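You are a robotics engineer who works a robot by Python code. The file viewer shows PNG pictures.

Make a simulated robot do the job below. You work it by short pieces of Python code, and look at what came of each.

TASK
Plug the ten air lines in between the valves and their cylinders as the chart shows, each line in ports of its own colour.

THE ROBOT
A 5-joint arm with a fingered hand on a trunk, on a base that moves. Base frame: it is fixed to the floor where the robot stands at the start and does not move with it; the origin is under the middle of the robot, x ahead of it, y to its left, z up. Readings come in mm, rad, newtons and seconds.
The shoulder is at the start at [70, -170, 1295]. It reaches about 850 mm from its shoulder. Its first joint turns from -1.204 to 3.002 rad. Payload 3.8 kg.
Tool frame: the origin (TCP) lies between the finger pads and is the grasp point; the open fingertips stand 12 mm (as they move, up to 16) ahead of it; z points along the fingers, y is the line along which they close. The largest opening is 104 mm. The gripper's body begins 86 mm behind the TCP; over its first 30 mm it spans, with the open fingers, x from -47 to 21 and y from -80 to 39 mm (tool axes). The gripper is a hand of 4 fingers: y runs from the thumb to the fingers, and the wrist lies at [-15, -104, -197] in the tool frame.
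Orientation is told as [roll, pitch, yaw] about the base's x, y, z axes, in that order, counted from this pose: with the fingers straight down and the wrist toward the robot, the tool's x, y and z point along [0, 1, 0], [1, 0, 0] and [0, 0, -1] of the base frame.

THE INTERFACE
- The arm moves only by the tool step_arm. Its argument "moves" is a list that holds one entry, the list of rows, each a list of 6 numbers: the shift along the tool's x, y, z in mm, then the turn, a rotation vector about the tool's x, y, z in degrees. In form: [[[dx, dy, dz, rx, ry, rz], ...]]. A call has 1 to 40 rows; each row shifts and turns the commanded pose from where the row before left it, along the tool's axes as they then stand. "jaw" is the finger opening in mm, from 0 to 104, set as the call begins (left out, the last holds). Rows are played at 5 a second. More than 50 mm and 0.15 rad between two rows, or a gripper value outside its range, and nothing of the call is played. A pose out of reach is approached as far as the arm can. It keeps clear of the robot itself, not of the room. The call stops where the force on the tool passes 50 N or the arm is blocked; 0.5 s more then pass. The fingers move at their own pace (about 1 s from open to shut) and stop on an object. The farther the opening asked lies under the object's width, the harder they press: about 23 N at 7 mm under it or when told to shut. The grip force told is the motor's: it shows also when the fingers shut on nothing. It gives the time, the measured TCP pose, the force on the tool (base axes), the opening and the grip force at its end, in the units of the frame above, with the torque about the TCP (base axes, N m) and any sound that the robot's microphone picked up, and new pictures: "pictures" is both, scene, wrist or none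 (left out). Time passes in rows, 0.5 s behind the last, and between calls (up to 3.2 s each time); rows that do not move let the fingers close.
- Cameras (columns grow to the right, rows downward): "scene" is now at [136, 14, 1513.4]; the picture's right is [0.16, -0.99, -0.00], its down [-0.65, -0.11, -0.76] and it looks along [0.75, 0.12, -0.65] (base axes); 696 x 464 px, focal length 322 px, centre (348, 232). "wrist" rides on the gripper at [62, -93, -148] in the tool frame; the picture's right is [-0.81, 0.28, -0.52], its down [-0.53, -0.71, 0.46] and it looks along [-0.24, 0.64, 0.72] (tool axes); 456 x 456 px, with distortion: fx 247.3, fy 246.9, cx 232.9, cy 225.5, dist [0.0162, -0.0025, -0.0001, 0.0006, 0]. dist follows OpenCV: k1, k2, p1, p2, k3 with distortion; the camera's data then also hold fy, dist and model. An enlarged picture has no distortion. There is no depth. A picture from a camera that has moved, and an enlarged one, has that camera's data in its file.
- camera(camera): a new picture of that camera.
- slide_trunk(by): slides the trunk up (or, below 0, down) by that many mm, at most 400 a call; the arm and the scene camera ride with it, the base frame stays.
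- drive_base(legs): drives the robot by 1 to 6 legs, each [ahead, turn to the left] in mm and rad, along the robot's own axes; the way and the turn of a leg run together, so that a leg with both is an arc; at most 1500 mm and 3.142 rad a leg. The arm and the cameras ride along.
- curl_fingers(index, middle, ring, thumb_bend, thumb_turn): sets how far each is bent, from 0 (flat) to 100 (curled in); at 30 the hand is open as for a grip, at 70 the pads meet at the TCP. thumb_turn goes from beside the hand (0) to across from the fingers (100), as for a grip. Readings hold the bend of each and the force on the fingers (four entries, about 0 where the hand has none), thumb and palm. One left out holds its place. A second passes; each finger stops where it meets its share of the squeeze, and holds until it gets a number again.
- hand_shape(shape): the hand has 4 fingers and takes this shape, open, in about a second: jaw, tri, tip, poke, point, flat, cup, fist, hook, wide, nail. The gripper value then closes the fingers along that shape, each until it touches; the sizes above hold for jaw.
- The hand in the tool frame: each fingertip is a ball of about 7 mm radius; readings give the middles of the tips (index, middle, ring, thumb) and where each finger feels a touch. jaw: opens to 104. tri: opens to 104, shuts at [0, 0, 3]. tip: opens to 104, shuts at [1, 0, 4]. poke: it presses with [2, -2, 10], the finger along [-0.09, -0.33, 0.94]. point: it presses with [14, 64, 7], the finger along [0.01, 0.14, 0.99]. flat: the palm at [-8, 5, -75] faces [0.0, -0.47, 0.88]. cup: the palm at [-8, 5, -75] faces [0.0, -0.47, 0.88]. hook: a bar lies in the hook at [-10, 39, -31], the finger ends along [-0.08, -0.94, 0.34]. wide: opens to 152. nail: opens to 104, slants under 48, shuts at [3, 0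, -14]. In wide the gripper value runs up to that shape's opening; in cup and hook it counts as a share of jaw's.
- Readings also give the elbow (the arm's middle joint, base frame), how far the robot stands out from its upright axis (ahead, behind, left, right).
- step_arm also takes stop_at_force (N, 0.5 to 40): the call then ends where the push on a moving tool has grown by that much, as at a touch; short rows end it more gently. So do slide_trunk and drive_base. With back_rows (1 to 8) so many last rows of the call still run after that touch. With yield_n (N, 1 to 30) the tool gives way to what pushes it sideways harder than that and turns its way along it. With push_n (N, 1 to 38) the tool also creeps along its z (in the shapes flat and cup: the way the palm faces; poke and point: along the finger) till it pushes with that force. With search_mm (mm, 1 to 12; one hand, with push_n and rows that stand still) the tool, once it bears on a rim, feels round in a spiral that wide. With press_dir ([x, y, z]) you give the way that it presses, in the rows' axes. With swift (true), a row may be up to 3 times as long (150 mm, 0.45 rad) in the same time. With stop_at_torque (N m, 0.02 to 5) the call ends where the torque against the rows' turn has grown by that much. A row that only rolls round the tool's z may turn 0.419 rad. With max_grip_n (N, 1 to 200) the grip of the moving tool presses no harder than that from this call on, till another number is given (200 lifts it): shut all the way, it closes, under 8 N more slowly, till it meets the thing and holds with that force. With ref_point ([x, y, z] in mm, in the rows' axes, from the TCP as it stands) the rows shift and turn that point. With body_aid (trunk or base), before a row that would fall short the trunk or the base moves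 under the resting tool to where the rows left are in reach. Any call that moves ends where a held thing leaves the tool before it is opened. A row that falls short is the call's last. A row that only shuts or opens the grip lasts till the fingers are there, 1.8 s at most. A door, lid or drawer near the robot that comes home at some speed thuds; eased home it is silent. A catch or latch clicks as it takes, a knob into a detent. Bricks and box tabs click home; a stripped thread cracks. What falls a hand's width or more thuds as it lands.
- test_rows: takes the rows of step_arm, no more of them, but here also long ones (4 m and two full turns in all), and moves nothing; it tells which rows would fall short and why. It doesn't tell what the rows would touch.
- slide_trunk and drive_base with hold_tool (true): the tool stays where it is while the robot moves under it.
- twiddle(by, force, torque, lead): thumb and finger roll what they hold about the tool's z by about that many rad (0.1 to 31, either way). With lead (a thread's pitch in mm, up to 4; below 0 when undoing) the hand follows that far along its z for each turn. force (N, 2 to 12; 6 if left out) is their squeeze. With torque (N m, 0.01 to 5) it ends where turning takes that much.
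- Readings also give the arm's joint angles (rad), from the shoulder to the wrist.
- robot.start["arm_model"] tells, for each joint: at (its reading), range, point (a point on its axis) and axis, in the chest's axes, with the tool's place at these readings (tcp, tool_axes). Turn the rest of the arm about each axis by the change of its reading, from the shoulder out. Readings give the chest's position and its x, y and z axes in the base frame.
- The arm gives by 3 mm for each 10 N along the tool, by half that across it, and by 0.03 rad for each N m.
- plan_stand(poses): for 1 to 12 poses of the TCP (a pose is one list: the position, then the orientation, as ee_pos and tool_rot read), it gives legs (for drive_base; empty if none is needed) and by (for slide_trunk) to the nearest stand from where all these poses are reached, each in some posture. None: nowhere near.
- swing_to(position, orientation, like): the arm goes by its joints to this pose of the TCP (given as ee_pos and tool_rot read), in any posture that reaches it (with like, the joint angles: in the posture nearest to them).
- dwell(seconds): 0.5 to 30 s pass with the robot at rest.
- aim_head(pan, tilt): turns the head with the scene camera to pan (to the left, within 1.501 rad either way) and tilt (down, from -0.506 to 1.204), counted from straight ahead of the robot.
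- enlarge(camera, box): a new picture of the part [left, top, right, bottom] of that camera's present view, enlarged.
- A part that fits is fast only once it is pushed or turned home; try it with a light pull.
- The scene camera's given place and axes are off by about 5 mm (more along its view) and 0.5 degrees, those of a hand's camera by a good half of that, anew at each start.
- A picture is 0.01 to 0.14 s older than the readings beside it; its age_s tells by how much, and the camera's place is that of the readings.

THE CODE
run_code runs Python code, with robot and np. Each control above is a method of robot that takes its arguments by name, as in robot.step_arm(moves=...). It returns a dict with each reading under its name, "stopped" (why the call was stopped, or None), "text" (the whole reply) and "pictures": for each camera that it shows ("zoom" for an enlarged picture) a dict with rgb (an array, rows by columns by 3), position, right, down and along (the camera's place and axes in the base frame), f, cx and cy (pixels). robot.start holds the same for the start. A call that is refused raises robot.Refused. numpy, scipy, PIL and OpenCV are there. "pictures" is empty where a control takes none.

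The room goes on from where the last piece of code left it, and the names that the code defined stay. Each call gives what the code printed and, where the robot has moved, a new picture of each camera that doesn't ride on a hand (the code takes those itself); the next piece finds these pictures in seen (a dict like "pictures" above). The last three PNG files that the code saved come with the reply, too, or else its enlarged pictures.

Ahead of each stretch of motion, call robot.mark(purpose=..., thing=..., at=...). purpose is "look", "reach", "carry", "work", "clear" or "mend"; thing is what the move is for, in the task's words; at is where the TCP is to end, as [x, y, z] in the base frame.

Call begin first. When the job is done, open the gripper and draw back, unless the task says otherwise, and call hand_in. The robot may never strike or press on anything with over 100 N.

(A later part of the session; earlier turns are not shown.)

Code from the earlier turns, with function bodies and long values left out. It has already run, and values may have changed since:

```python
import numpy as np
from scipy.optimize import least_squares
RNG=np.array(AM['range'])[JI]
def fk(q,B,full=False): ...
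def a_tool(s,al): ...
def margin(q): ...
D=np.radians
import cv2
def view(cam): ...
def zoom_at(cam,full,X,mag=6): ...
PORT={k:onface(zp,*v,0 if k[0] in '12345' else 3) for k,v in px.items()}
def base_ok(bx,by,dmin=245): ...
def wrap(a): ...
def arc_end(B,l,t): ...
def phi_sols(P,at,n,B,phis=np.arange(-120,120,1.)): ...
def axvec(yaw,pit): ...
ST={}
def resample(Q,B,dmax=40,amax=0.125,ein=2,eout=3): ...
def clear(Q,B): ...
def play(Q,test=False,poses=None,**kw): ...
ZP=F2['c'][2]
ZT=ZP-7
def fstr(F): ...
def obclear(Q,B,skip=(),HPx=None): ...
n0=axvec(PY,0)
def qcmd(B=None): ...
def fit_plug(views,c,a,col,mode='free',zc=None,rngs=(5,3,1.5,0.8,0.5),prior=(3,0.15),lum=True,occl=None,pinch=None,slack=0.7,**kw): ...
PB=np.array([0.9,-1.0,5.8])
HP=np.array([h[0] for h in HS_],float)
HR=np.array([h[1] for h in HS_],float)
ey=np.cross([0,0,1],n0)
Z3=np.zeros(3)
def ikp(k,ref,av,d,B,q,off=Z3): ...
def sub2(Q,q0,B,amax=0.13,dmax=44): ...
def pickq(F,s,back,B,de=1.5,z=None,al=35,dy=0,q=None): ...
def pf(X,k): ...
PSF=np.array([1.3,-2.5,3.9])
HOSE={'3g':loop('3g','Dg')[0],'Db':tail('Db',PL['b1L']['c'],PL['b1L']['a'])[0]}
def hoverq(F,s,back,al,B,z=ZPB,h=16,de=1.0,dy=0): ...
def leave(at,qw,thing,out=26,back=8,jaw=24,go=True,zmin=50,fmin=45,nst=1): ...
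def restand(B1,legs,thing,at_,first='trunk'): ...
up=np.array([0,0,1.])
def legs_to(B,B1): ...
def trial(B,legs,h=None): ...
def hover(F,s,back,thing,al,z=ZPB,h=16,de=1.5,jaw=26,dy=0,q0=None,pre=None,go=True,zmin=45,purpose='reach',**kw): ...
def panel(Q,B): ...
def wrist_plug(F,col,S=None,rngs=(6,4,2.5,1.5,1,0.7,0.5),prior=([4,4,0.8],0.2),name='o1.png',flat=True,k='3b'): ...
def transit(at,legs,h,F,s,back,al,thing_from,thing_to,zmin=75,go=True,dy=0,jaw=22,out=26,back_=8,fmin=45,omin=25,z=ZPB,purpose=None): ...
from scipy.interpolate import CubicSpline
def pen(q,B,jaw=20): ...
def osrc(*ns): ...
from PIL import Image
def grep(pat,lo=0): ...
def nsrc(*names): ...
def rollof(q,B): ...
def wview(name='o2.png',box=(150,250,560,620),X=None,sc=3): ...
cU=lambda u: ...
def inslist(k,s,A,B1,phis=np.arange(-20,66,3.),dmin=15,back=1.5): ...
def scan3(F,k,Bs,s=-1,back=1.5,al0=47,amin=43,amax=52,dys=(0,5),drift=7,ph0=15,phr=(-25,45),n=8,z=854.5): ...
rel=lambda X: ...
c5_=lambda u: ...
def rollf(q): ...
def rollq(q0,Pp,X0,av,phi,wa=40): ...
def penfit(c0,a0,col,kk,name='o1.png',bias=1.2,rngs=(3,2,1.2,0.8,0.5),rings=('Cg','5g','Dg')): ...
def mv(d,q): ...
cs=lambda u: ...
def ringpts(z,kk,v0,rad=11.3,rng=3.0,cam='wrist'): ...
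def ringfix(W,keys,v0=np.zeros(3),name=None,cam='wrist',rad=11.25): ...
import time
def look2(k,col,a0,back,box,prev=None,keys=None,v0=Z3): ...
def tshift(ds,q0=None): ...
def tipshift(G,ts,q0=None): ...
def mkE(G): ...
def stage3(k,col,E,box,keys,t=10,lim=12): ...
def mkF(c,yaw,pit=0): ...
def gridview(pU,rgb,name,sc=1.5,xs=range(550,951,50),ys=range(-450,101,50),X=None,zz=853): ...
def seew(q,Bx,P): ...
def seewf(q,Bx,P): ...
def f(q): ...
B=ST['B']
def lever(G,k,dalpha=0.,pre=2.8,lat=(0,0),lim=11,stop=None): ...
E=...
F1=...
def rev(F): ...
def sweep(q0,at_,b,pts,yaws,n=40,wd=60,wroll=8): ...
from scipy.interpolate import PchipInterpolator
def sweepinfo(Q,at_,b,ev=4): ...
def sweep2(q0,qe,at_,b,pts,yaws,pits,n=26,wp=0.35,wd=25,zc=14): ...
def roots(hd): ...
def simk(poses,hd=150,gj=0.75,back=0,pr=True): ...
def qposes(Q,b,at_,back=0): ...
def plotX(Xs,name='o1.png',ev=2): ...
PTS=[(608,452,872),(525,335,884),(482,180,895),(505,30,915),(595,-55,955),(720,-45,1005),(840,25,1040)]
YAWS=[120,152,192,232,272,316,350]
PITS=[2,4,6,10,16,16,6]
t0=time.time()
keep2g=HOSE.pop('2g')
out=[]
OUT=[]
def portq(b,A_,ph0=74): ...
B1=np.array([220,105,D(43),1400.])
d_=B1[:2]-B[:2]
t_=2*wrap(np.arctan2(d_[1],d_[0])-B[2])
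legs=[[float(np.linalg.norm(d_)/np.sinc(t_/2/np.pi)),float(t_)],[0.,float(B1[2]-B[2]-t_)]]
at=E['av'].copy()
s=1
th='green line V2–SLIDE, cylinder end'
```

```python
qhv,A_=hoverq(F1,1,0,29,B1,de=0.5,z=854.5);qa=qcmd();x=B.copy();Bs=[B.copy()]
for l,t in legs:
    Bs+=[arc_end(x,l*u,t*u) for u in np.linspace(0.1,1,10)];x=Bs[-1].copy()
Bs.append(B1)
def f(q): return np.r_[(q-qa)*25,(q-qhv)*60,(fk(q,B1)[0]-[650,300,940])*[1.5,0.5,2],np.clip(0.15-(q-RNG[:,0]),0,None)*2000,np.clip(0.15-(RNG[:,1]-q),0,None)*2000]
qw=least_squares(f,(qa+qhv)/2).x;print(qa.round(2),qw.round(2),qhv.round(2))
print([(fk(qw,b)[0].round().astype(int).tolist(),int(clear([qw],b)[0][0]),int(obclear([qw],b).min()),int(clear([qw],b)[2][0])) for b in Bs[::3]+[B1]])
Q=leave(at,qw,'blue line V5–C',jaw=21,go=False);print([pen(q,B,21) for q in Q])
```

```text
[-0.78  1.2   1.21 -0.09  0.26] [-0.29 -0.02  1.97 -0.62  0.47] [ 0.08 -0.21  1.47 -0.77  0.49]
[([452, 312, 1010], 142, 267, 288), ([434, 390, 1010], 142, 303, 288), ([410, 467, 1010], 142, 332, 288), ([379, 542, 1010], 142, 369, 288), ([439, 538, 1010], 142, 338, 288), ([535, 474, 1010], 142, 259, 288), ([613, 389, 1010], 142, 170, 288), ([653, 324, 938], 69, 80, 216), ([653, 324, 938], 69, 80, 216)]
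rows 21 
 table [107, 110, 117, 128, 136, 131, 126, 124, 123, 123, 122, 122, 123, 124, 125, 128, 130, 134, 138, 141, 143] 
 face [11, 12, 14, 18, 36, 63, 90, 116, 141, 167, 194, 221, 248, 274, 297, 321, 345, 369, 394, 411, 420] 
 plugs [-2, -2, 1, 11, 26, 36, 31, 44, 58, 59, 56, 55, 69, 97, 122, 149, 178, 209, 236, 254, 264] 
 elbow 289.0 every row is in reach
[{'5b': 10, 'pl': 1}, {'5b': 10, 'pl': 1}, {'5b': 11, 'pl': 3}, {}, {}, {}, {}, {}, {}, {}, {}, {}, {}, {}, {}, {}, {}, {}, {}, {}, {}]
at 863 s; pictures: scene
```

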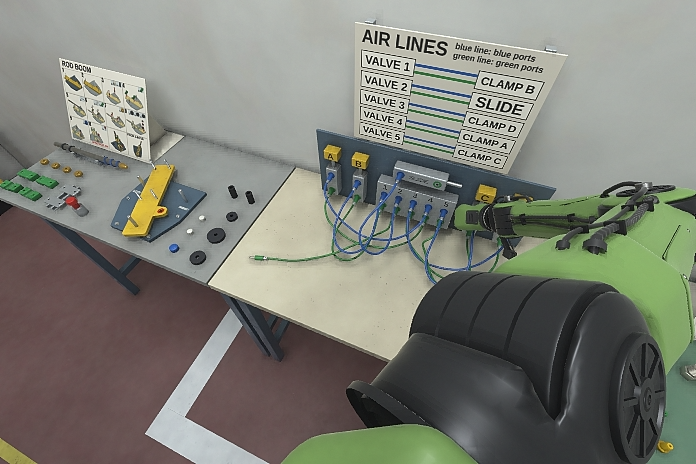

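```python
Q=leave(at,qw,'blue line V5–C',jaw=21)
if not ST['r']['stopped']:
    r=restand(B1,legs,th,F1['c'],first='base');B=ST['B']
    print([(dy,[(float(a_),round(float(margin(q_)),2)) for a_,q_ in pickq(F1,1,0,B,0.5,854.5,29,dy)]) for dy in (-2,0,2)],portq(B,29))
    S=view('scene');Image.fromarray(cv2.resize(S['rgb'],None,fx=2,fy=2,interpolation=cv2.INTER_CUBIC)).save('o1.png')
```

```text
rows 21 
 table [107, 110, 117, 128, 136, 131, 126, 124, 123, 123, 122, 122, 123, 124, 125, 128, 130, 134, 138, 141, 143] 
 face [11, 12, 14, 18, 36, 63, 90, 116, 141, 167, 194, 221, 248, 274, 297, 321, 345, 369, 394, 411, 420] 
 plugs [-2, -2, 1, 11, 26, 36, 31, 44, 58, 59, 56, 55, 69, 97, 122, 149, 178, 209, 236, 254, 264] 
 elbow 289.0 every row is in reach
  t 869.0 F [ 0.3  0.2 -0.8] w 24.0 g 0.0 stop None heard None
[0.0, 0.0, 0.0, 0.1, 0.1, 0.0]
  t 872.9 F [-0.6 -0.3  0. ] w 24.0 g 0.0 stop None heard None
  t 874.3 F [-0.6 -0.6 -0.2] w 24.0 g 0.2 stop None heard None
   sync: meas-cmd [ 0.1 -0.  -0.2] [-2. -0. -1.]
[219.7 103.9] 42.7 1400.5
[(-2, [(32.0, 0.19)]), (0, [(30.2, 0.19)]), (2, [(28.4, 0.19)])] (np.float64(72.5), array([-0.923,  1.773,  1.538,  0.16 , -1.777]), np.float64(0.20330365598506683), np.float64(0.26763493172064956), np.float64(8.758598132669576))
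at 874 s; pictures: scene, o1.png
```

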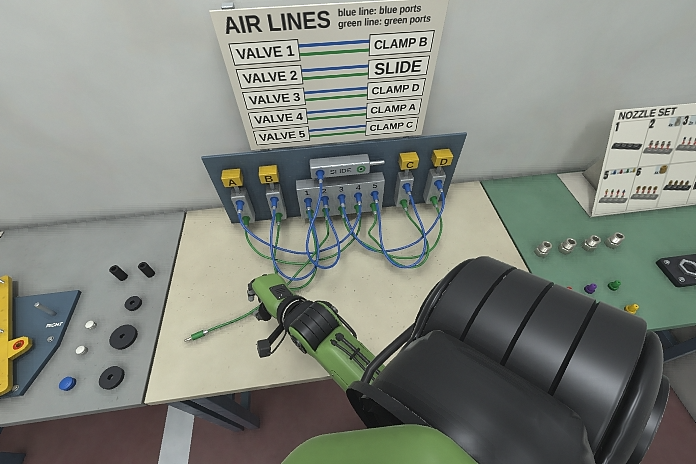

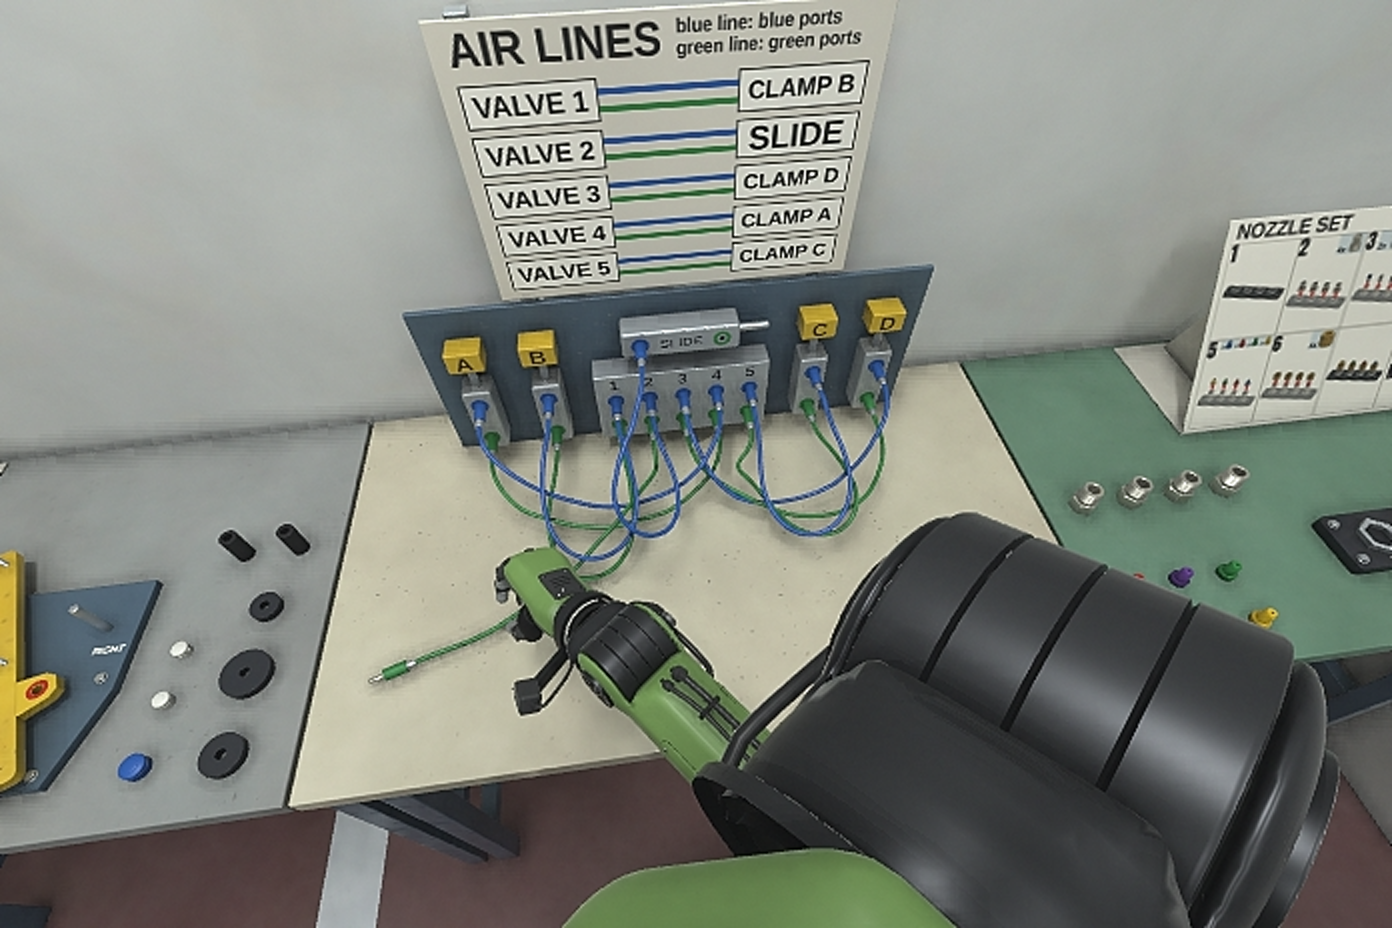

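```python
vS,_=ringfix(S,['Sg','Ag','Cb','Db','Bg'],cam='scene');z=zoom_at('scene',S,F1['c'],6)
F=fit_plug([('scene',z)],F1['c'].copy(),F1['a'],'g',rngs=(5,3,2,1.2,0.8,0.5),prior=([8,8,0.8],0.3),mode='table',zc=ZP,wz=3,wp=300);print(fstr(F));back=3.5
Q=hover(F,s,back,th,30,z=854.5,h=16,de=0.5,jaw=19,dy=0)
F=wrist_plug(F,'g',k='Bg');v=np.zeros(3);pW8=wview(box=(0,0,684,684),sc=1,name='o2.png')
```

```text
ringfix [ 0.3 -0.1  0.1] [0.2 0.  0.2] [('Sg', 72), ('Ag', 51), ('Cb', 6), ('Db', 15), ('Bg', 34)]
c [629.9 467.7 857.2] yaw 111.6 pit 0.1 n [170] med [0.07]
alpha 29.9 q [ 0.09 -0.21  1.4  -0.72  0.48] at grasp (209, 127) face [238.]
rows 7 
 table [68, 63, 55, 47, 32, 21, 12] 
 face [243, 242, 241, 240, 238, 238, 238] 
 plugs [79, 82, 88, 100, 112, 124, 128] 
 elbow 213.0 would fall short: row 5, 6, 7 (row 5: the arm would meet the robot's body; short by 27.0 mm and 0.07 rad; no clear posture reaches the last pose from here; it does with the base -100.0 mm ahead and 0.0 to the left; with body_aid the robot looks for a place from which the rows are in reach)
   portfix [0. 0. 0.] []
c [629.2 467.5 857.1] yaw 111.7 pit 0.0 n [163] med [0.1] moved [-0.7 -0.2 -0.1] e [ 0.6  2.1 -0.3]
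at 874 s; pictures: scene, w.png, o1.png, o2.png
```

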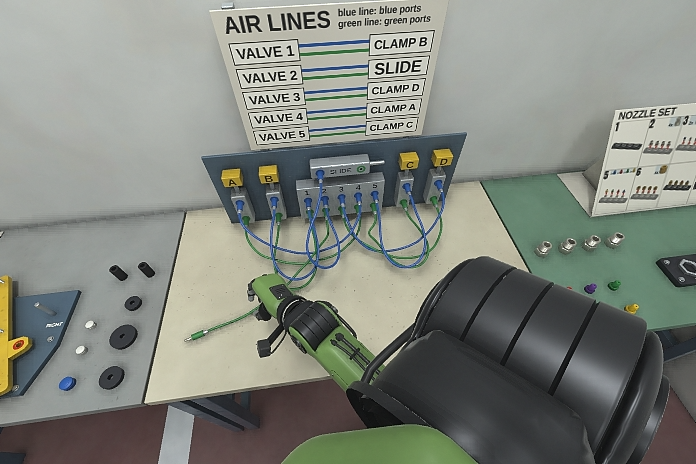

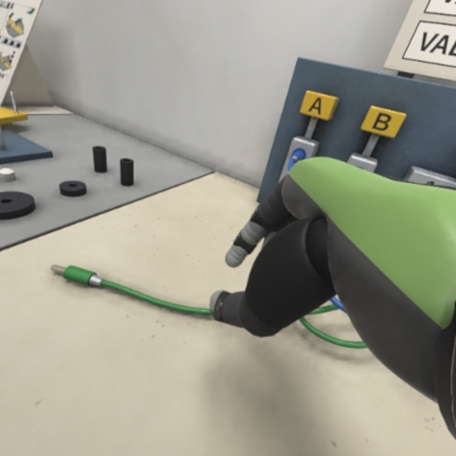

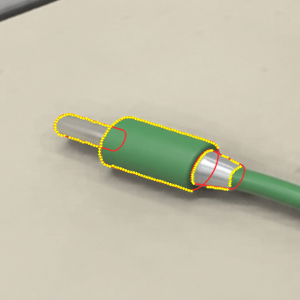

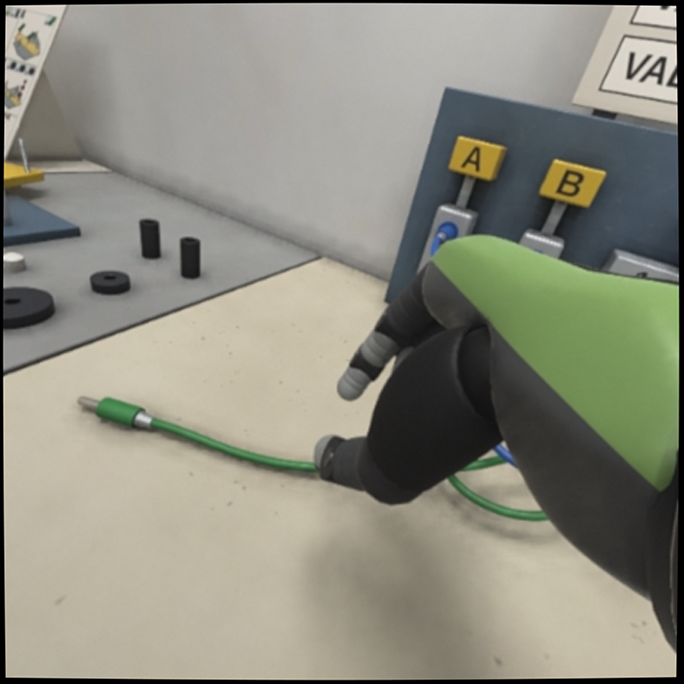

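```python
import re
osrc('play');osrc('testB');qa=qcmd()
def firstshort(Q):
    t=play(np.array(Q),test=True).strip()
    if t.startswith('every'): return None,t
    return int(re.search(r'row (\d+)',t).group(1)),t
for q3,q4 in ((1.45,-0.75),(1.95,-1.7)):
  for q1 in (-0.5,-0.3,-0.15,0,0.15,0.3,0.5):
    qs=np.array([q1,0.15,q3,q4,0.3]);Q=list(sub2([qs],qa,B,amax=0.14,dmax=48));n_=len(Q);q2s=np.arange(0.12,-0.38,-0.03)
    if n_+len(q2s)>40: Q=[qa+(qs-qa)*u for u in np.linspace(0,1,21)[1:]];n_=20
    Q+=[np.r_[q1,x,q3,q4,0.3] for x in q2s];i,t=firstshort(Q);print((q3,q4),q1,None if i is None else (round(q2s[i-1-n_],2) if i>n_ else 'early',t[t.find('('):][:60]))
```

```text
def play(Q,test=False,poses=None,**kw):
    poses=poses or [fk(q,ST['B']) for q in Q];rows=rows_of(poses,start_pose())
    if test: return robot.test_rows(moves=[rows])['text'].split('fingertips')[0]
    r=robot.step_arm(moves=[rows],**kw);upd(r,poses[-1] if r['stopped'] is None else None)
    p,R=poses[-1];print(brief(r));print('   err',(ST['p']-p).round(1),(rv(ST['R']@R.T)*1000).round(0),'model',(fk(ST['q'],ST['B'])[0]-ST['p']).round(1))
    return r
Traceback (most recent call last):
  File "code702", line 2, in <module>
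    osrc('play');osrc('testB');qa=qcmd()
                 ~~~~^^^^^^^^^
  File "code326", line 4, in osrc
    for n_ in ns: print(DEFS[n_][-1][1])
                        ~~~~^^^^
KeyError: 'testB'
at 874 s; pictures: none, as the robot has not moved
```

```python
qa=qcmd()
def firstshort(Q):
    t=play(np.array(Q),test=True).strip()
    if t.startswith('every'): return None,t
    return int(re.search(r'row (\d+)',t).group(1)),t
for q3,q4 in ((1.45,-0.75),(1.95,-1.7)):
  for q1 in (-0.5,-0.3,-0.15,0,0.15,0.3,0.5):
    qs=np.array([q1,0.15,q3,q4,0.3]);q2s=np.arange(0.12,-0.38,-0.03);Q=[qa+(qs-qa)*u for u in np.linspace(0,1,13)[1:]];n_=12
    Q+=[np.r_[q1,x,q3,q4,0.3] for x in q2s];i,t=firstshort(Q);print((q3,q4),q1,None if i is None else (round(q2s[i-1-n_],2) if i>n_ else 'early',t[t.find('('):][:60]))
```

```text
(1.45, -0.75) -0.5 (np.float64(-0.03), "(row 18: the arm would meet the robot's body; short by 11.0 ")
(1.45, -0.75) -0.3 (np.float64(-0.18), "(row 23: the arm would meet the robot's body; short by 4.0 m")
(1.45, -0.75) -0.15 (np.float64(-0.21), "(row 24: the arm would meet the robot's body; short by 17.0 ")
(1.45, -0.75) 0 (np.float64(-0.21), "(row 24: the arm would meet the robot's body; short by 17.0 ")
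(1.45, -0.75) 0.15 (np.float64(-0.18), "(row 23: the arm would meet the robot's body; short by 4.0 m")
(1.45, -0.75) 0.3 (np.float64(-0.18), "(row 23: the arm would meet the robot's body; short by 8.0 m")
(1.45, -0.75) 0.5 (np.float64(-0.24), "(row 25: the arm would meet the robot's body; short by 10.0 ")
(1.95, -1.7) -0.5 (np.float64(-0.03), "(row 18: the arm would meet the robot's body; short by 9.0 m")
(1.95, -1.7) -0.3 (np.float64(-0.18), "(row 23: the arm would meet the robot's body; short by 5.0 m")
(1.95, -1.7) -0.15 (np.float64(-0.21), "(row 24: the arm would meet the robot's body; short by 14.0 ")
(1.95, -1.7) 0 (np.float64(-0.21), "(row 24: the arm would meet the robot's body; short by 14.0 ")
(1.95, -1.7) 0.15 (np.float64(-0.18), "(row 23: the arm would meet the robot's body; short by 4.0 m")
(1.95, -1.7) 0.3 (np.float64(-0.18), "(row 23: the arm would meet the robot's body; short by 7.0 m")
(1.95, -1.7) 0.5 (np.float64(-0.24), "(row 25: the arm would meet the robot's body; short by 9.0 m")
at 874 s; pictures: scene
```

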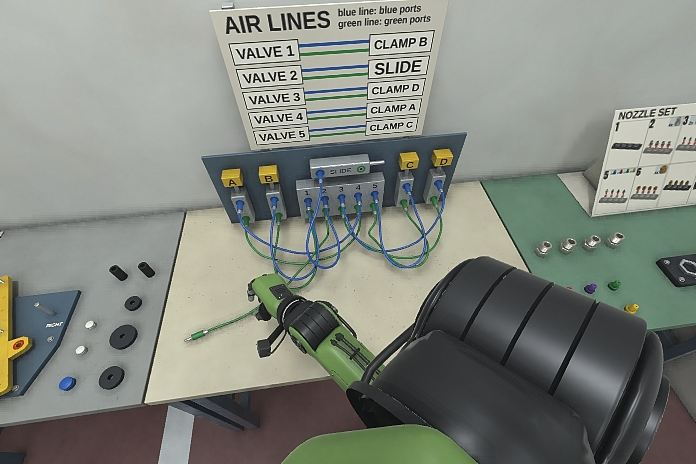

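```python
for L_ in (0,-25):
  for dh in (3,4.5,6):
    for h_ in (1375,1400):
        b=arc_end(B,L_,D(dh));b[3]=h_;A_,q0=pickq(F,1,back,b,0.5,854.5,29,0)[0]
        print(L_,dh,h_,A_,q0.round(2),[(da,None if o1 is None else (float(o1[0]),np.round(o1[2:4],2).tolist())) for da,o1 in ((da,portq(b,A_+da)) for da in (-14,-7,0,4))])
```

```text
0 3 1375 30.1 [ 0.06 -0.17  1.54 -0.82  0.54] [(-14, (83.0, [0.27, 0.22])), (-7, None), (0, (105.5, [0.49, 0.41])), (4, None)]
0 3 1400 29.7 [ 0.07 -0.16  1.44 -0.73  0.54] [(-14, (72.5, [0.16, 0.21])), (-7, None), (0, None), (4, (93.5, [0.38, 0.48]))]
0 4.5 1375 30.0 [ 0.05 -0.14  1.56 -0.82  0.57] [(-14, None), (-7, (98.0, [0.42, 0.28])), (0, None), (4, None)]
0 4.5 1400 29.6 [ 0.06 -0.13  1.46 -0.74  0.58] [(-14, (77.0, [0.19, 0.22])), (-7, None), (0, (96.5, [0.4, 0.38])), (4, (108.5, [0.49, 0.61]))]
0 6 1375 29.9 [ 0.04 -0.12  1.57 -0.83  0.61] [(-14, None), (-7, (104.0, [0.48, 0.29])), (0, None), (4, None)]
0 6 1400 29.6 [ 0.05 -0.11  1.48 -0.74  0.61] [(-14, None), (-7, (90.5, [0.34, 0.27])), (0, (107.0, [0.49, 0.45])), (4, None)]
-25 3 1375 30.0 [ 0.14 -0.16  1.45 -0.8   0.56] [(-14, (74.0, [0.19, 0.21])), (-7, (80.0, [0.27, 0.26])), (0, None), (4, (92.0, [0.39, 0.47]))]
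-25 3 1400 29.6 [ 0.15 -0.15  1.35 -0.72  0.56] [(-14, (66.5, [0.09, 0.18])), (-7, (69.5, [0.15, 0.22])), (0, (72.5, [0.2, 0.28])), (4, (74.0, [0.22, 0.34]))]
-25 4.5 1375 29.9 [ 0.13 -0.13  1.47 -0.81  0.59] [(-14, (77.0, [0.22, 0.22])), (-7, None), (0, (95.0, [0.41, 0.39])), (4, (107.0, [0.49, 0.66]))]
-25 4.5 1400 29.5 [ 0.14 -0.12  1.37 -0.72  0.59] [(-14, (69.5, [0.11, 0.2])), (-7, (74.0, [0.19, 0.24])), (0, (78.5, [0.25, 0.34])), (4, None)]
-25 6 1375 29.7 [ 0.12 -0.11  1.49 -0.81  0.62] [(-14, (81.5, [0.25, 0.23])), (-7, (90.5, [0.36, 0.29])), (0, (105.5, [0.5, 0.46])), (4, None)]
-25 6 1400 29.4 [ 0.13 -0.1   1.39 -0.73  0.62] [(-14, (72.5, [0.14, 0.21])), (-7, (78.5, [0.23, 0.26])), (0, (86.0, [0.32, 0.37])), (4, (95.0, [0.38, 0.54]))]
at 874 s; pictures: none, as the robot has not moved
```

```python
qs0=np.array([-0.95,1.8,1.5,0.2,-1.8])
def portq2(b,A_):
    at_=a_tool(1,D(A_));qi=ikp('Sg',PB,at_,32,b,qs0);qi=ikp('Sg',PB,at_,32,b,qi);qa_=ikp('Sg',PB,at_,46,b,qi);qb=ikp('Sg',PB,at_,17,b,qi);p,R=fk(qi,b);miss=max(np.degrees(np.arccos(min(1,(fk(q,b)[1]@at_)@n0))) for q in (qa_,qi,qb))
    lat=max(np.abs(ikp('Sg',PB,at_,32,b,qi,o)-qi).max() for o in (8*ey,-8*ey,8*up,-8*up))/8*35
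    return '(%d m%.2f se%.2f/%.2f%s)'%(-rollof(qi,b),min(margin(qa_),margin(qb)),np.abs(qa_-qb).max()/29*35,lat,' miss %.1f'%miss if miss>0.2 else '')
for L_,dh in ((0,4),(-25,4),(-50,4.5),(-25,5)):
    for h_ in (1400,1420,1440):
        b=arc_end(B,L_,D(dh));b[3]=h_;A_,q0=pickq(F,1,back,b,0.5,854.5,29,0)[0];print(L_,dh,h_,A_,'q2 %.3f'%q0[1],[portq2(b,a_) for a_ in (18,24,29,33)])
```

```text
0 4 1400 29.7 q2 -0.143 ['(77 m0.21 se0.23/0.21)', '(83 m0.29 se0.28/0.28)', '(88 m0.36 se0.35/0.39)', '(78 m0.44 se0.52/0.52)']
0 4 1420 29.4 q2 -0.137 ['(69 m0.12 se0.21/0.20)', '(73 m0.18 se0.27/0.27)', '(78 m0.23 se0.34/0.39)', '(83 m0.27 se0.45/0.56)']
0 4 1440 29.1 q2 -0.131 ['(62 m0.03 se0.19/0.18)', '(64 m0.08 se0.23/0.23)', '(65 m0.10 se0.28/0.31)', '(66 m0.11 se0.34/0.42)']
-25 4 1400 29.6 q2 -0.133 ['(69 m0.13 se0.20/0.16)', '(73 m0.19 se0.25/0.21)', '(76 m0.23 se0.31/0.28)', '(79 m0.26 se0.40/0.39)']
-25 4 1420 29.3 q2 -0.127 ['(62 m0.05 se0.18/0.15)', '(65 m0.09 se0.21/0.19)', '(66 m0.12 se0.24/0.24)', '(67 m0.13 se0.28/0.31)']
-25 4 1440 29.0 q2 -0.122 ['(57 m0.01 se0.32/1.15 miss 12.2)', '(58 m0.01 se0.19/0.58 miss 6.2)', '(58 m0.01 se0.17/0.21 miss 1.2)', '(58 m0.02 se0.17/0.24)']
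-50 4.5 1400 29.4 q2 -0.116 ['(63 m0.06 se0.18/0.14)', '(66 m0.11 se0.20/0.17)', '(68 m0.14 se0.23/0.20)', '(68 m0.16 se0.25/0.25)']
-50 4.5 1420 29.1 q2 -0.111 ['(58 m0.01 se0.15/0.34 miss 4.8)', '(60 m0.02 se0.17/0.16)', '(61 m0.04 se0.17/0.18)', '(61 m0.05 se0.18/0.21)']
-50 4.5 1440 28.9 q2 -0.107 ['(86 m0.01 se5.62/9.77 miss 73.0)', '(89 m0.01 se2.01/4.59 miss 77.8)', '(88 m0.01 se1.90/4.26 miss 71.1)', '(88 m0.01 se1.45/4.10 miss 60.8)']
-25 5 1400 29.5 q2 -0.117 ['(71 m0.15 se0.22/0.17)', '(76 m0.22 se0.27/0.23)', '(80 m0.27 se0.34/0.33)', '(86 m0.31 se0.45/0.47)']
-25 5 1420 29.2 q2 -0.112 ['(64 m0.06 se0.19/0.16)', '(67 m0.12 se0.23/0.21)', '(69 m0.15 se0.28/0.27)', '(70 m0.17 se0.35/0.36)']
-25 5 1440 29.0 q2 -0.108 ['(58 m0.01 se0.16/0.55 miss 5.9)', '(60 m0.02 se0.18/0.20)', '(60 m0.03 se0.20/0.24)', '(60 m0.04 se0.21/0.28)']
at 874 s; pictures: none, as the robot has not moved
```

```python
B1=arc_end(B,0,D(4.2));r=restand(B1,[[0,float(D(4.2))]],th,F['c'],first='base');B=ST['B'];print(pickq(F,1,back,B,0.5,854.5,29,0),[portq2(B,a_) for a_ in (18,24,29,33)])
Q=hover(F,s,back,th,30,z=854.5,h=16,de=0.5,jaw=19,dy=0)
F=wrist_plug(F,'g',k='Bg');v=np.zeros(3);pW8=wview(box=(0,0,684,684),sc=1,name='o2.png')
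```

```text
t 875.3 F [ 1.   0.2 -1.3] w 24.0 g 0.1 stop None heard None
   sync: meas-cmd [-0.6  0.6  1.2] [ 0. -2.  1.]
[220.2 102.6] 46.8 1400.5
[(np.float64(29.8), array([ 0.067, -0.142,  1.453, -0.732,  0.569]))] ['(77 m0.21 se0.23/0.21)', '(84 m0.29 se0.28/0.28)', '(87 m0.37 se0.35/0.39)', '(77 m0.44 se0.54/0.53)']
alpha 29.8 q [ 0.07 -0.14  1.45 -0.73  0.57] at grasp (210, 127) face [238.]
rows 6 
 table [67, 60, 48, 33, 21, 12] 
 face [253, 250, 246, 242, 239, 238] 
 plugs [100, 101, 107, 116, 126, 129] 
 elbow 212.0 every row is in reach
  t 876.8 F [0.8 0.2 0. ] w 20.2 g 0.1 stop None heard None
   portfix [0. 0. 0.] []
c [629.3 467.9 857.3] yaw 111.6 pit 0.1 n [116] med [0.05] moved [0.1 0.4 0.2] e [ 1.   0.4 -1. ]
at 877 s; pictures: scene, w.png, o1.png, o2.png
```

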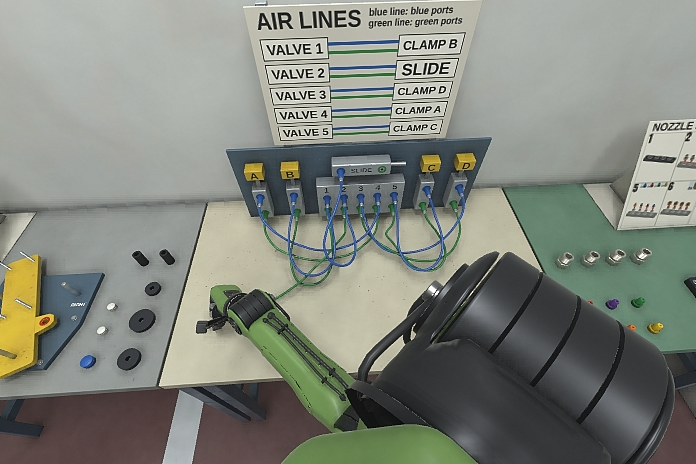

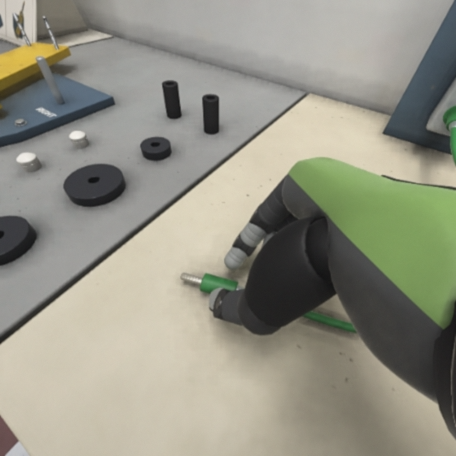

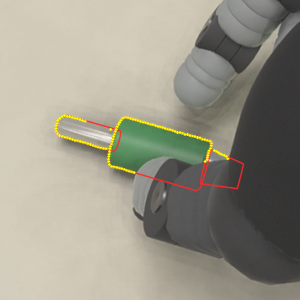

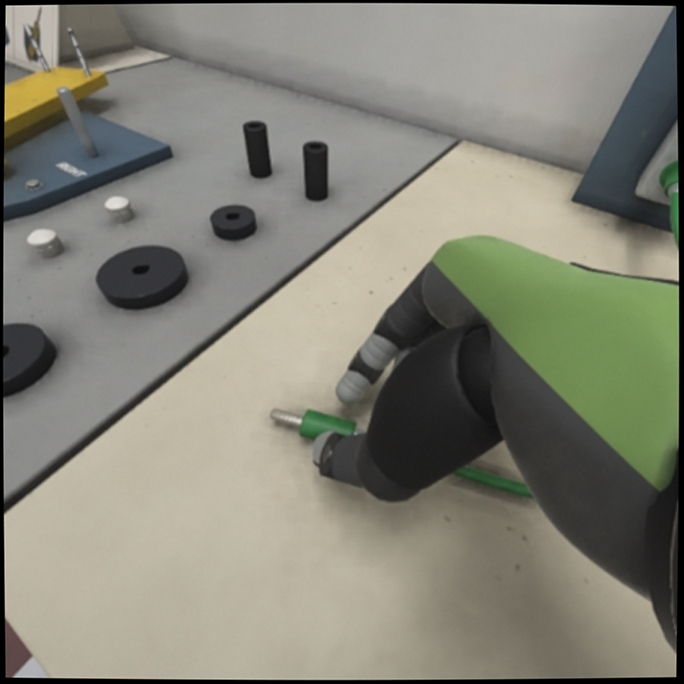

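```python
RNG0=RNG.copy();A_,q0=pickq(F,1,back,B,0.5,854.5,29,0)[0];at_=a_tool(1,D(A_));keep2g=HOSE.pop('2g',keep2g)
def plansweep(q0,at_,alp,PTS,YAWS,PITS,n=26,wp=0.5,wd=25,off=Z3,d=44):
    atp=a_tool(1,D(alp));qe=ikp('Sg',PB+back*atp,atp,d-back,B,ikp('Sg',PB,atp,32,B,qs0),off);RNG[1,0]=-0.275
    try: Q,cost=sweep2(q0,qe,at_,B,PTS,YAWS,PITS,wp=wp,wd=wd,n=n)
    finally: RNG[:]=RNG0
    return Q,cost,atp
for P_,Y_,Pi_ in ((PTS,YAWS,PITS),([(606,452,870),(520,335,878),(478,180,888),(498,30,905),(580,-55,945),(715,-45,1000),(840,25,1040)],[120,152,188,220,255,300,342],[2,6,10,18,26,24,10])):
    Q,cost,atp=plansweep(q0,at_,23,P_,Y_,Pi_);print(round(cost));Xs,o=simk(qposes(Q,B,at_,back),150,back=back)
sweepinfo(Q,at_,B,2);plotX(Xs,'o1.png');Qr=sub2(resample(Q,B,dmax=47,amax=0.148,ein=2,eout=2),q0,B,amax=0.1495,dmax=49.5);print(len(Qr),firstshort(np.r_[[q0],Qr][:40]))
```

```text
8899
    pivot [0, 4, 6, 8, 9, 9, 6, 5, 5, 6, 7, 8, 10, 10, 11, 11, 10, 10, 9, 8, 7, 6, 3, 0, -2, 4]
    roll  [0, 0, 0, 0, 0, -1, -1, -1, -1, -1, -1, -1, -1, -2, -2, -2, -2, -2, -3, -3, -3, -4, -4, -4, -5, -6]
    rigid [-1, -1, -1, 0, 0, -1, -7, -6, -5, -4, -3, -1, 0, 2, 2, 3, 2, 2, 1, 0, -1, -2, -3, -5, -5, -7]
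    twist [2, 6, 9, 11, 13, 15, 29, 32, 33, 34, 35, 37, 40, 45, 50, 56, 63, 70, 79, 88, 98, 109, 119, 131, 151, 180]
9204
    pivot [0, 3, 6, 8, 8, 8, 6, 5, 5, 5, 6, 7, 8, 9, 9, 9, 9, 8, 7, 6, 5, 4, 2, 0, -2, 4]
    roll  [0, 0, 0, 0, -1, -1, -1, -1, -1, -1, -1, -1, -1, -1, -2, -2, -2, -2, -3, -3, -3, -4, -4, -5, -5, -6]
    rigid [-1, -2, -1, -1, -1, -2, -6, -6, -5, -4, -3, -1, 0, 1, 1, 1, 0, -1, -2, -3, -3, -4, -5, -5, -5, -7]
    twist [2, 7, 11, 13, 16, 19, 29, 32, 33, 34, 35, 37, 40, 44, 49, 55, 62, 69, 78, 89, 100, 112, 123, 135, 153, 180]
   [631 465 855] yaw  112 pitch   0 roll  -1 [ 0.07 -0.14  1.45 -0.73  0.57] table -4 elbow 217 {}
   [590 423 877] yaw  122 pitch  -9 roll -15 [ 0.08 -0.16  1.64 -1.25  0.44] table 15 elbow 218 {}
   [541 352 879] yaw  139 pitch -16 roll -28 [ 0.04 -0.15  1.75 -1.62  0.22] table 14 elbow 216 {}
   [499 278 881] yaw  159 pitch -16 roll -36 [-0.07 -0.15  1.88 -1.81 -0.09] table 14 elbow 213 {}
   [478 204 885] yaw  179 pitch -17 roll -37 [-0.22 -0.11  2.04 -1.88 -0.43] table 17 elbow 215 {}
   [476 122 890] yaw  200 pitch -19 roll -39 [-0.4  -0.03  2.2  -1.88 -0.77] table 22 elbow 226 {}
   [492  40 901] yaw  223 pitch -16 roll -46 [-0.55  0.11  2.29 -1.88 -1.08] table 32 elbow 248 {}
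   [534 -26 922] yaw  247 pitch  -9 roll -52 [-0.66  0.31  2.34 -1.88 -1.37] table 51 elbow 276 {}
   [598 -62 951] yaw  270 pitch   1 roll -55 [-0.7   0.52  2.35 -1.88 -1.64] table 80 elbow 307 {}
   [671 -61 983] yaw  289 pitch   9 roll -55 [-0.71  0.73  2.34 -1.82 -1.86] table 110 elbow 338 {}
   [ 739  -36 1016] yaw  307 pitch  15 roll -54 [-0.73  0.95  2.33 -1.68 -1.98] table 137 elbow 383 {}
   [ 809    6 1037] yaw  324 pitch  19 roll -55 [-0.78  1.22  2.24 -1.37 -1.97] table 151 elbow 447 {}
   [ 912   75 1027] yaw  350 pitch  10 roll -71 [-0.76  1.43  1.77 -0.37 -1.95] table 139 elbow 496 {}
   [ 912   55 1048] yaw   10 pitch  -0 roll -89 [-0.75  1.43  1.32  0.57 -1.98] table 151 elbow 497 {}
40 (14, "would fall short: row 14, 15, 16, 17, 18, 19, 20, 21, 22, 23, 24, 25, 26, 27, 28, 29, 30, 31, 32, 33, 34, 35, 36, 37, 38, 39, 40 (row 14: the arm would meet the robot's body; short by 18.0 mm and 0.07 rad; another posture of the arm reaches the last pose; with body_aid the robot looks for a place from which the rows are in reach)")
at 877 s; pictures: scene, o1.png
```

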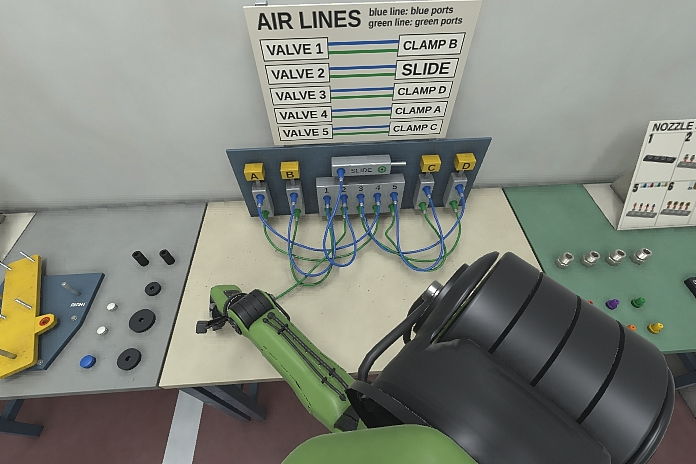

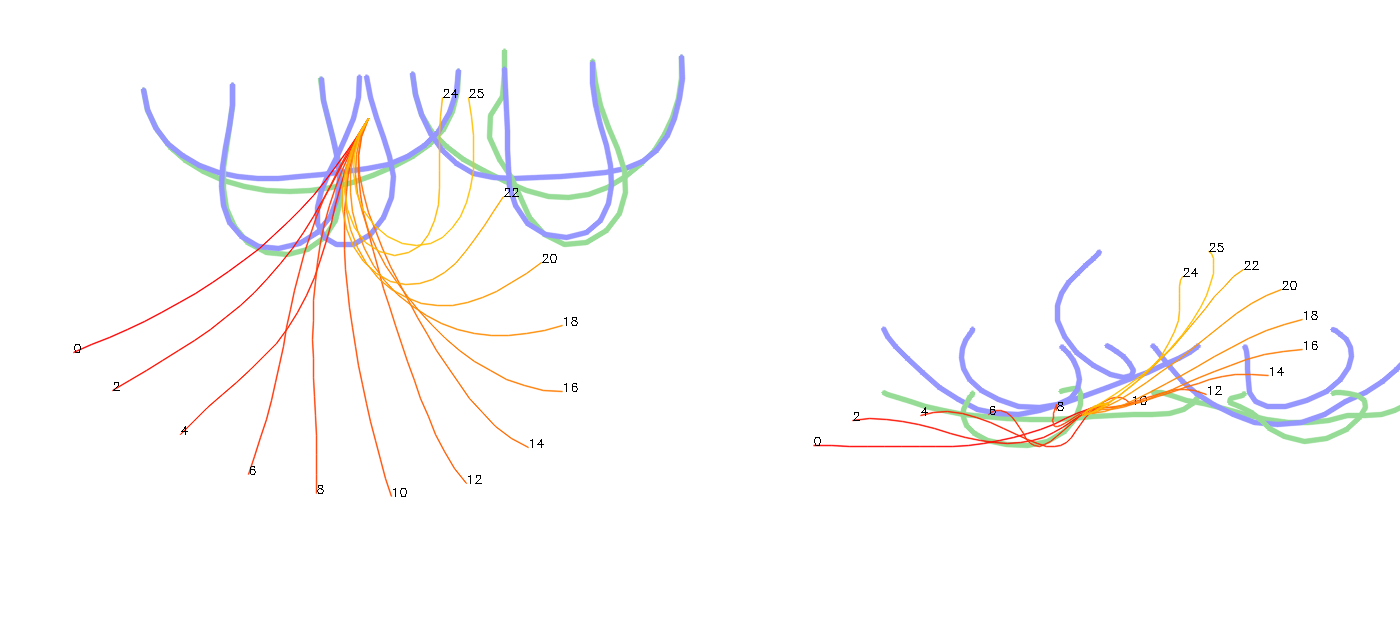

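```python
print(np.r_[[q0],Qr][10:17].round(2));qa=qcmd()
def probe(qs,j,vals,via=None):
    Q=[] ;qp=qa
    for qq in ([via] if via is not None else [])+[qs]: Q+=[qp+(qq-qp)*u for u in np.linspace(0,1,8)[1:]];qp=qq
    n_=len(Q)
    for x in vals: q=qs.copy();q[j]=x;Q.append(q)
    i,t=firstshort(Q);return None if i is None else (round(float(vals[i-1-n_]),2) if i>n_ else 'early')
print('q4 limit by q5',[(q5,probe(np.array([-0.1,0.3,1.9,-1.2,q5]),3,np.arange(-1.25,-2.0,-0.05))) for q5 in (0.4,0.1,-0.2,-0.5,-0.8,-1.1,-1.4,-1.7,-2.0)])
print('q2 limit',[((q1,q3,q5),probe(np.array([q1,0.35,q3,-1.6,q5]),1,np.arange(0.3,-0.3,-0.04))) for q1,q3,q5 in ((-0.1,1.9,-0.1),(-0.2,2.0,-0.4),(-0.3,2.1,-0.6),(-0.4,2.2,-0.8),(-0.55,2.3,-1.1),(-0.66,2.34,-1.4))])
```

```text
[[-0.16 -0.13  1.97 -1.86 -0.3 ]
 [-0.23 -0.11  2.05 -1.88 -0.45]
 [-0.31 -0.08  2.12 -1.88 -0.59]
 [-0.38 -0.04  2.18 -1.88 -0.72]
 [-0.44  0.    2.22 -1.88 -0.85]
 [-0.5   0.05  2.26 -1.88 -0.96]
 [-0.55  0.11  2.29 -1.88 -1.07]]
q4 limit by q5 [(0.4, None), (0.1, None), (-0.2, None), (-0.5, None), (-0.8, None), (-1.1, None), (-1.4, None), (-1.7, None), (-2.0, None)]
q2 limit [((-0.1, 1.9, -0.1), -0.22), ((-0.2, 2.0, -0.4), -0.22), ((-0.3, 2.1, -0.6), -0.22), ((-0.4, 2.2, -0.8), -0.06), ((-0.55, 2.3, -1.1), -0.06), ((-0.66, 2.34, -1.4), -0.06)]
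at 877 s; pictures: scene
```

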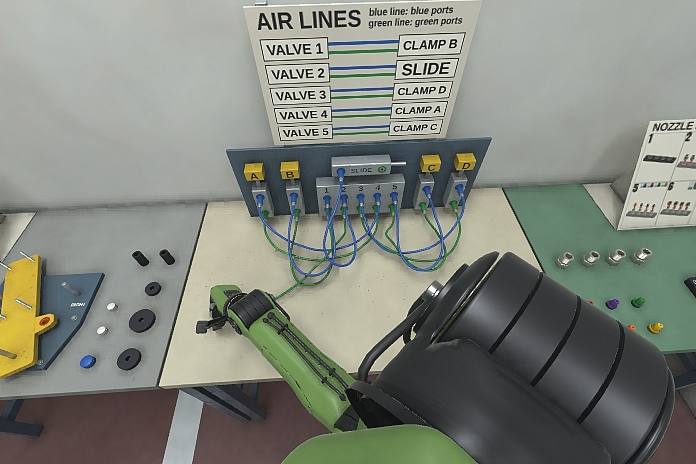

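```python
from scipy.sparse import lil_matrix
def q2lim(q): return -0.145+0.18*np.clip((-0.14-q[0])/0.18,0,1)
def sweep3(Q0,at_,b,pts,yaws,pits,n=40,wp=0.5,wd=25,zc=13,ws=22,wa=260):
    q0,qe=Q0[0],Q0[-1];p,R=fk(q0,b);pe,Re=fk(qe,b);P=np.r_[[p+R@PB],np.array(pts,float),[pe+Re@PB]];t=np.r_[0,np.cumsum(np.linalg.norm(np.diff(P,axis=0),axis=1)**0.85)];t/=t[-1]
    uu=np.linspace(0,1,n);tt=np.where(uu<0.6,uu*1.25,0.75+0.25*(1-(1-np.clip((uu-0.6)/0.4,0,1))**2)*0.85+0.25*0.15*(uu-0.6)/0.4)
    X=CubicSpline(t,P,bc_type='natural')(tt);a0=R@at_;a1=Re@at_;Y=PchipInterpolator(t,np.r_[np.degrees(np.arctan2(a0[1],a0[0])),yaws,360+np.degrees(np.arctan2(a1[1],a1[0]))])(tt);Pi=PchipInterpolator(t,np.r_[0,pits,np.degrees(np.arcsin(a1[2]))])(tt)
    A_=np.array([axvec(D(y),D(p_)) for y,p_ in zip(Y,Pi)]);Q=np.stack([np.interp(tt,np.linspace(0,1,len(Q0)),Q0[:,j]) for j in range(5)],1);W_=1+3*np.exp(-(tt/0.06)**2)+4*np.exp(-((1-tt)/0.05)**2)
    def one(q,i):
        p,R=fk(q,b);zmin=((p+HP@R.T)[:,2]-HR).min()-ZT
        return np.r_[(p+R@PB-X[i])*wp*W_[i]*[1,1,1.6],(R@at_-A_[i])*wd*min(W_[i],2.5),3*max(0,min(zc,X[i][2]-860)-zmin),900*max(0,q2lim(q)-q[1]),np.clip(0.11-(q-RNG[:,0]),0,None)*600,np.clip(0.11-(RNG[:,1]-q),0,None)*600]
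    def F_(x):
        Qx=np.r_[[q0],x.reshape(-1,5),[qe]];return np.r_[np.concatenate([one(Qx[i],i) for i in range(1,n-1)]),(np.diff(Qx,axis=0)*ws).ravel(),(np.diff(Qx,2,axis=0)*wa).ravel()]
    m=18*(n-2)+5*(n-1)+5*(n-2);Sp=lil_matrix((m,5*(n-2)),dtype=int)
    for i in range(n-2): Sp[18*i:18*i+18,5*i:5*i+5]=1
    o=18*(n-2)
    for cnt,js in ((n-1,(-1,0)),(n-2,(-1,0,1))):
        for i in range(cnt):
            for j in js:
                if 0<=i+j<n-2:
                    for c_ in range(5): Sp[o+5*i+c_,5*(i+j)+c_]=1
        o+=5*cnt
    s_=least_squares(F_,Q[1:-1].ravel(),jac_sparsity=Sp,max_nfev=60);return np.r_[[q0],s_.x.reshape(-1,5),[qe]],s_.cost
P_=[(606,452,870),(522,335,879),(482,180,889),(500,30,906),(580,-55,945),(715,-45,1002),(835,22,1043)];Y_=[120,152,188,220,255,300,340];Pi_=[2,6,10,18,24,22,10]
Q3,cost=sweep3(Q,at_,B,P_,Y_,Pi_);print(round(cost));sweepinfo(Q3,at_,B,3);Xs,o=simk(qposes(Q3[::2],B,at_,back),150,back=back)
Qr=sub2(resample(Q3,B,dmax=47,amax=0.148,ein=2,eout=2),q0,B,amax=0.1495,dmax=49.5);print(len(Qr),firstshort(np.r_[[q0],Qr][:40]),'panel',panel(Qr[-10:],B).round())
print('tip',[pf(fk(q,B)[0]+fk(q,B)[1]@(PB+(31+back)*at_),'Sg').round().astype(int).tolist() for q in Qr[-9:]])
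```

```text
12886
   [631 465 855] yaw  112 pitch   0 roll  -1 [ 0.07 -0.14  1.45 -0.73  0.57] table -4 elbow 217 {}
   [583 409 878] yaw  124 pitch -11 roll -17 [ 0.07 -0.15  1.67 -1.33  0.41] table 16 elbow 218 {}
   [523 322 879] yaw  145 pitch -16 roll -32 [-0.   -0.15  1.8  -1.71  0.14] table 13 elbow 214 {}
   [489 233 884] yaw  166 pitch -16 roll -39 [-0.14 -0.11  1.96 -1.88 -0.2 ] table 16 elbow 212 {}
   [499 123 889] yaw  191 pitch -20 roll -42 [-0.34  0.03  2.14 -1.9  -0.57] table 20 elbow 220 {}
   [496  38 902] yaw  218 pitch -16 roll -47 [-0.53  0.13  2.27 -1.9  -0.98] table 32 elbow 245 {}
   [547 -37 928] yaw  249 pitch  -7 roll -55 [-0.65  0.35  2.33 -1.9  -1.37] table 57 elbow 279 {}
   [628 -66 967] yaw  275 pitch   3 roll -58 [-0.71  0.62  2.35 -1.85 -1.66] table 92 elbow 322 {}
   [ 713  -50 1007] yaw  298 pitch  10 roll -59 [-0.77  0.91  2.36 -1.68 -1.81] table 129 elbow 381 {}
   [ 796    2 1021] yaw  321 pitch  13 roll -61 [-0.83  1.22  2.24 -1.3  -1.85] table 138 elbow 449 {}
   [ 884   76 1010] yaw  348 pitch   5 roll -74 [-0.79  1.39  1.82 -0.38 -1.91] table 121 elbow 486 {}
   [ 888   59 1038] yaw   10 pitch  -1 roll -86 [-0.73  1.35  1.34  0.61 -2.  ] table 137 elbow 476 {}
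   [ 898   49 1049] yaw   10 pitch  -1 roll -82 [-0.68  1.32  1.27  0.71 -1.99] table 146 elbow 466 {}
   [ 912   55 1048] yaw   10 pitch  -0 roll -89 [-0.75  1.43  1.32  0.57 -1.98] table 151 elbow 497 {}
   [ 912   55 1048] yaw   10 pitch  -0 roll -89 [-0.75  1.43  1.32  0.57 -1.98] table 151 elbow 497 {}
    pivot [0, 5, 8, 8, 5, 4, 3, 5, 7, 8, 8, 7, 6, 4, 1, -1, 2, 4, 3, 3]
    roll  [0, 0, 0, -1, -1, -1, -1, -1, -2, -2, -2, -3, -3, -4, -4, -5, -6, -6, -6, -6]
    rigid [-1, -1, -1, -2, -7, -9, -9, -4, -1, 0, -1, -2, -4, -5, -6, -6, -7, -8, -8, -7]
    twist [2, 9, 12, 18, 29, 33, 41, 42, 46, 53, 64, 78, 96, 113, 131, 155, 177, 188, 189, 184]
41 (None, 'every row is in reach') panel [74. 62. 55. 51. 51. 54. 59. 47. 38. 36.]
tip [[37, 13, -35], [29, 20, -35], [25, 24, -32], [25, 23, -27], [28, 18, -20], [33, 8, -11], [22, -1, 0], [12, 2, 0], [10, 4, 0]]
at 877 s; pictures: scene
```

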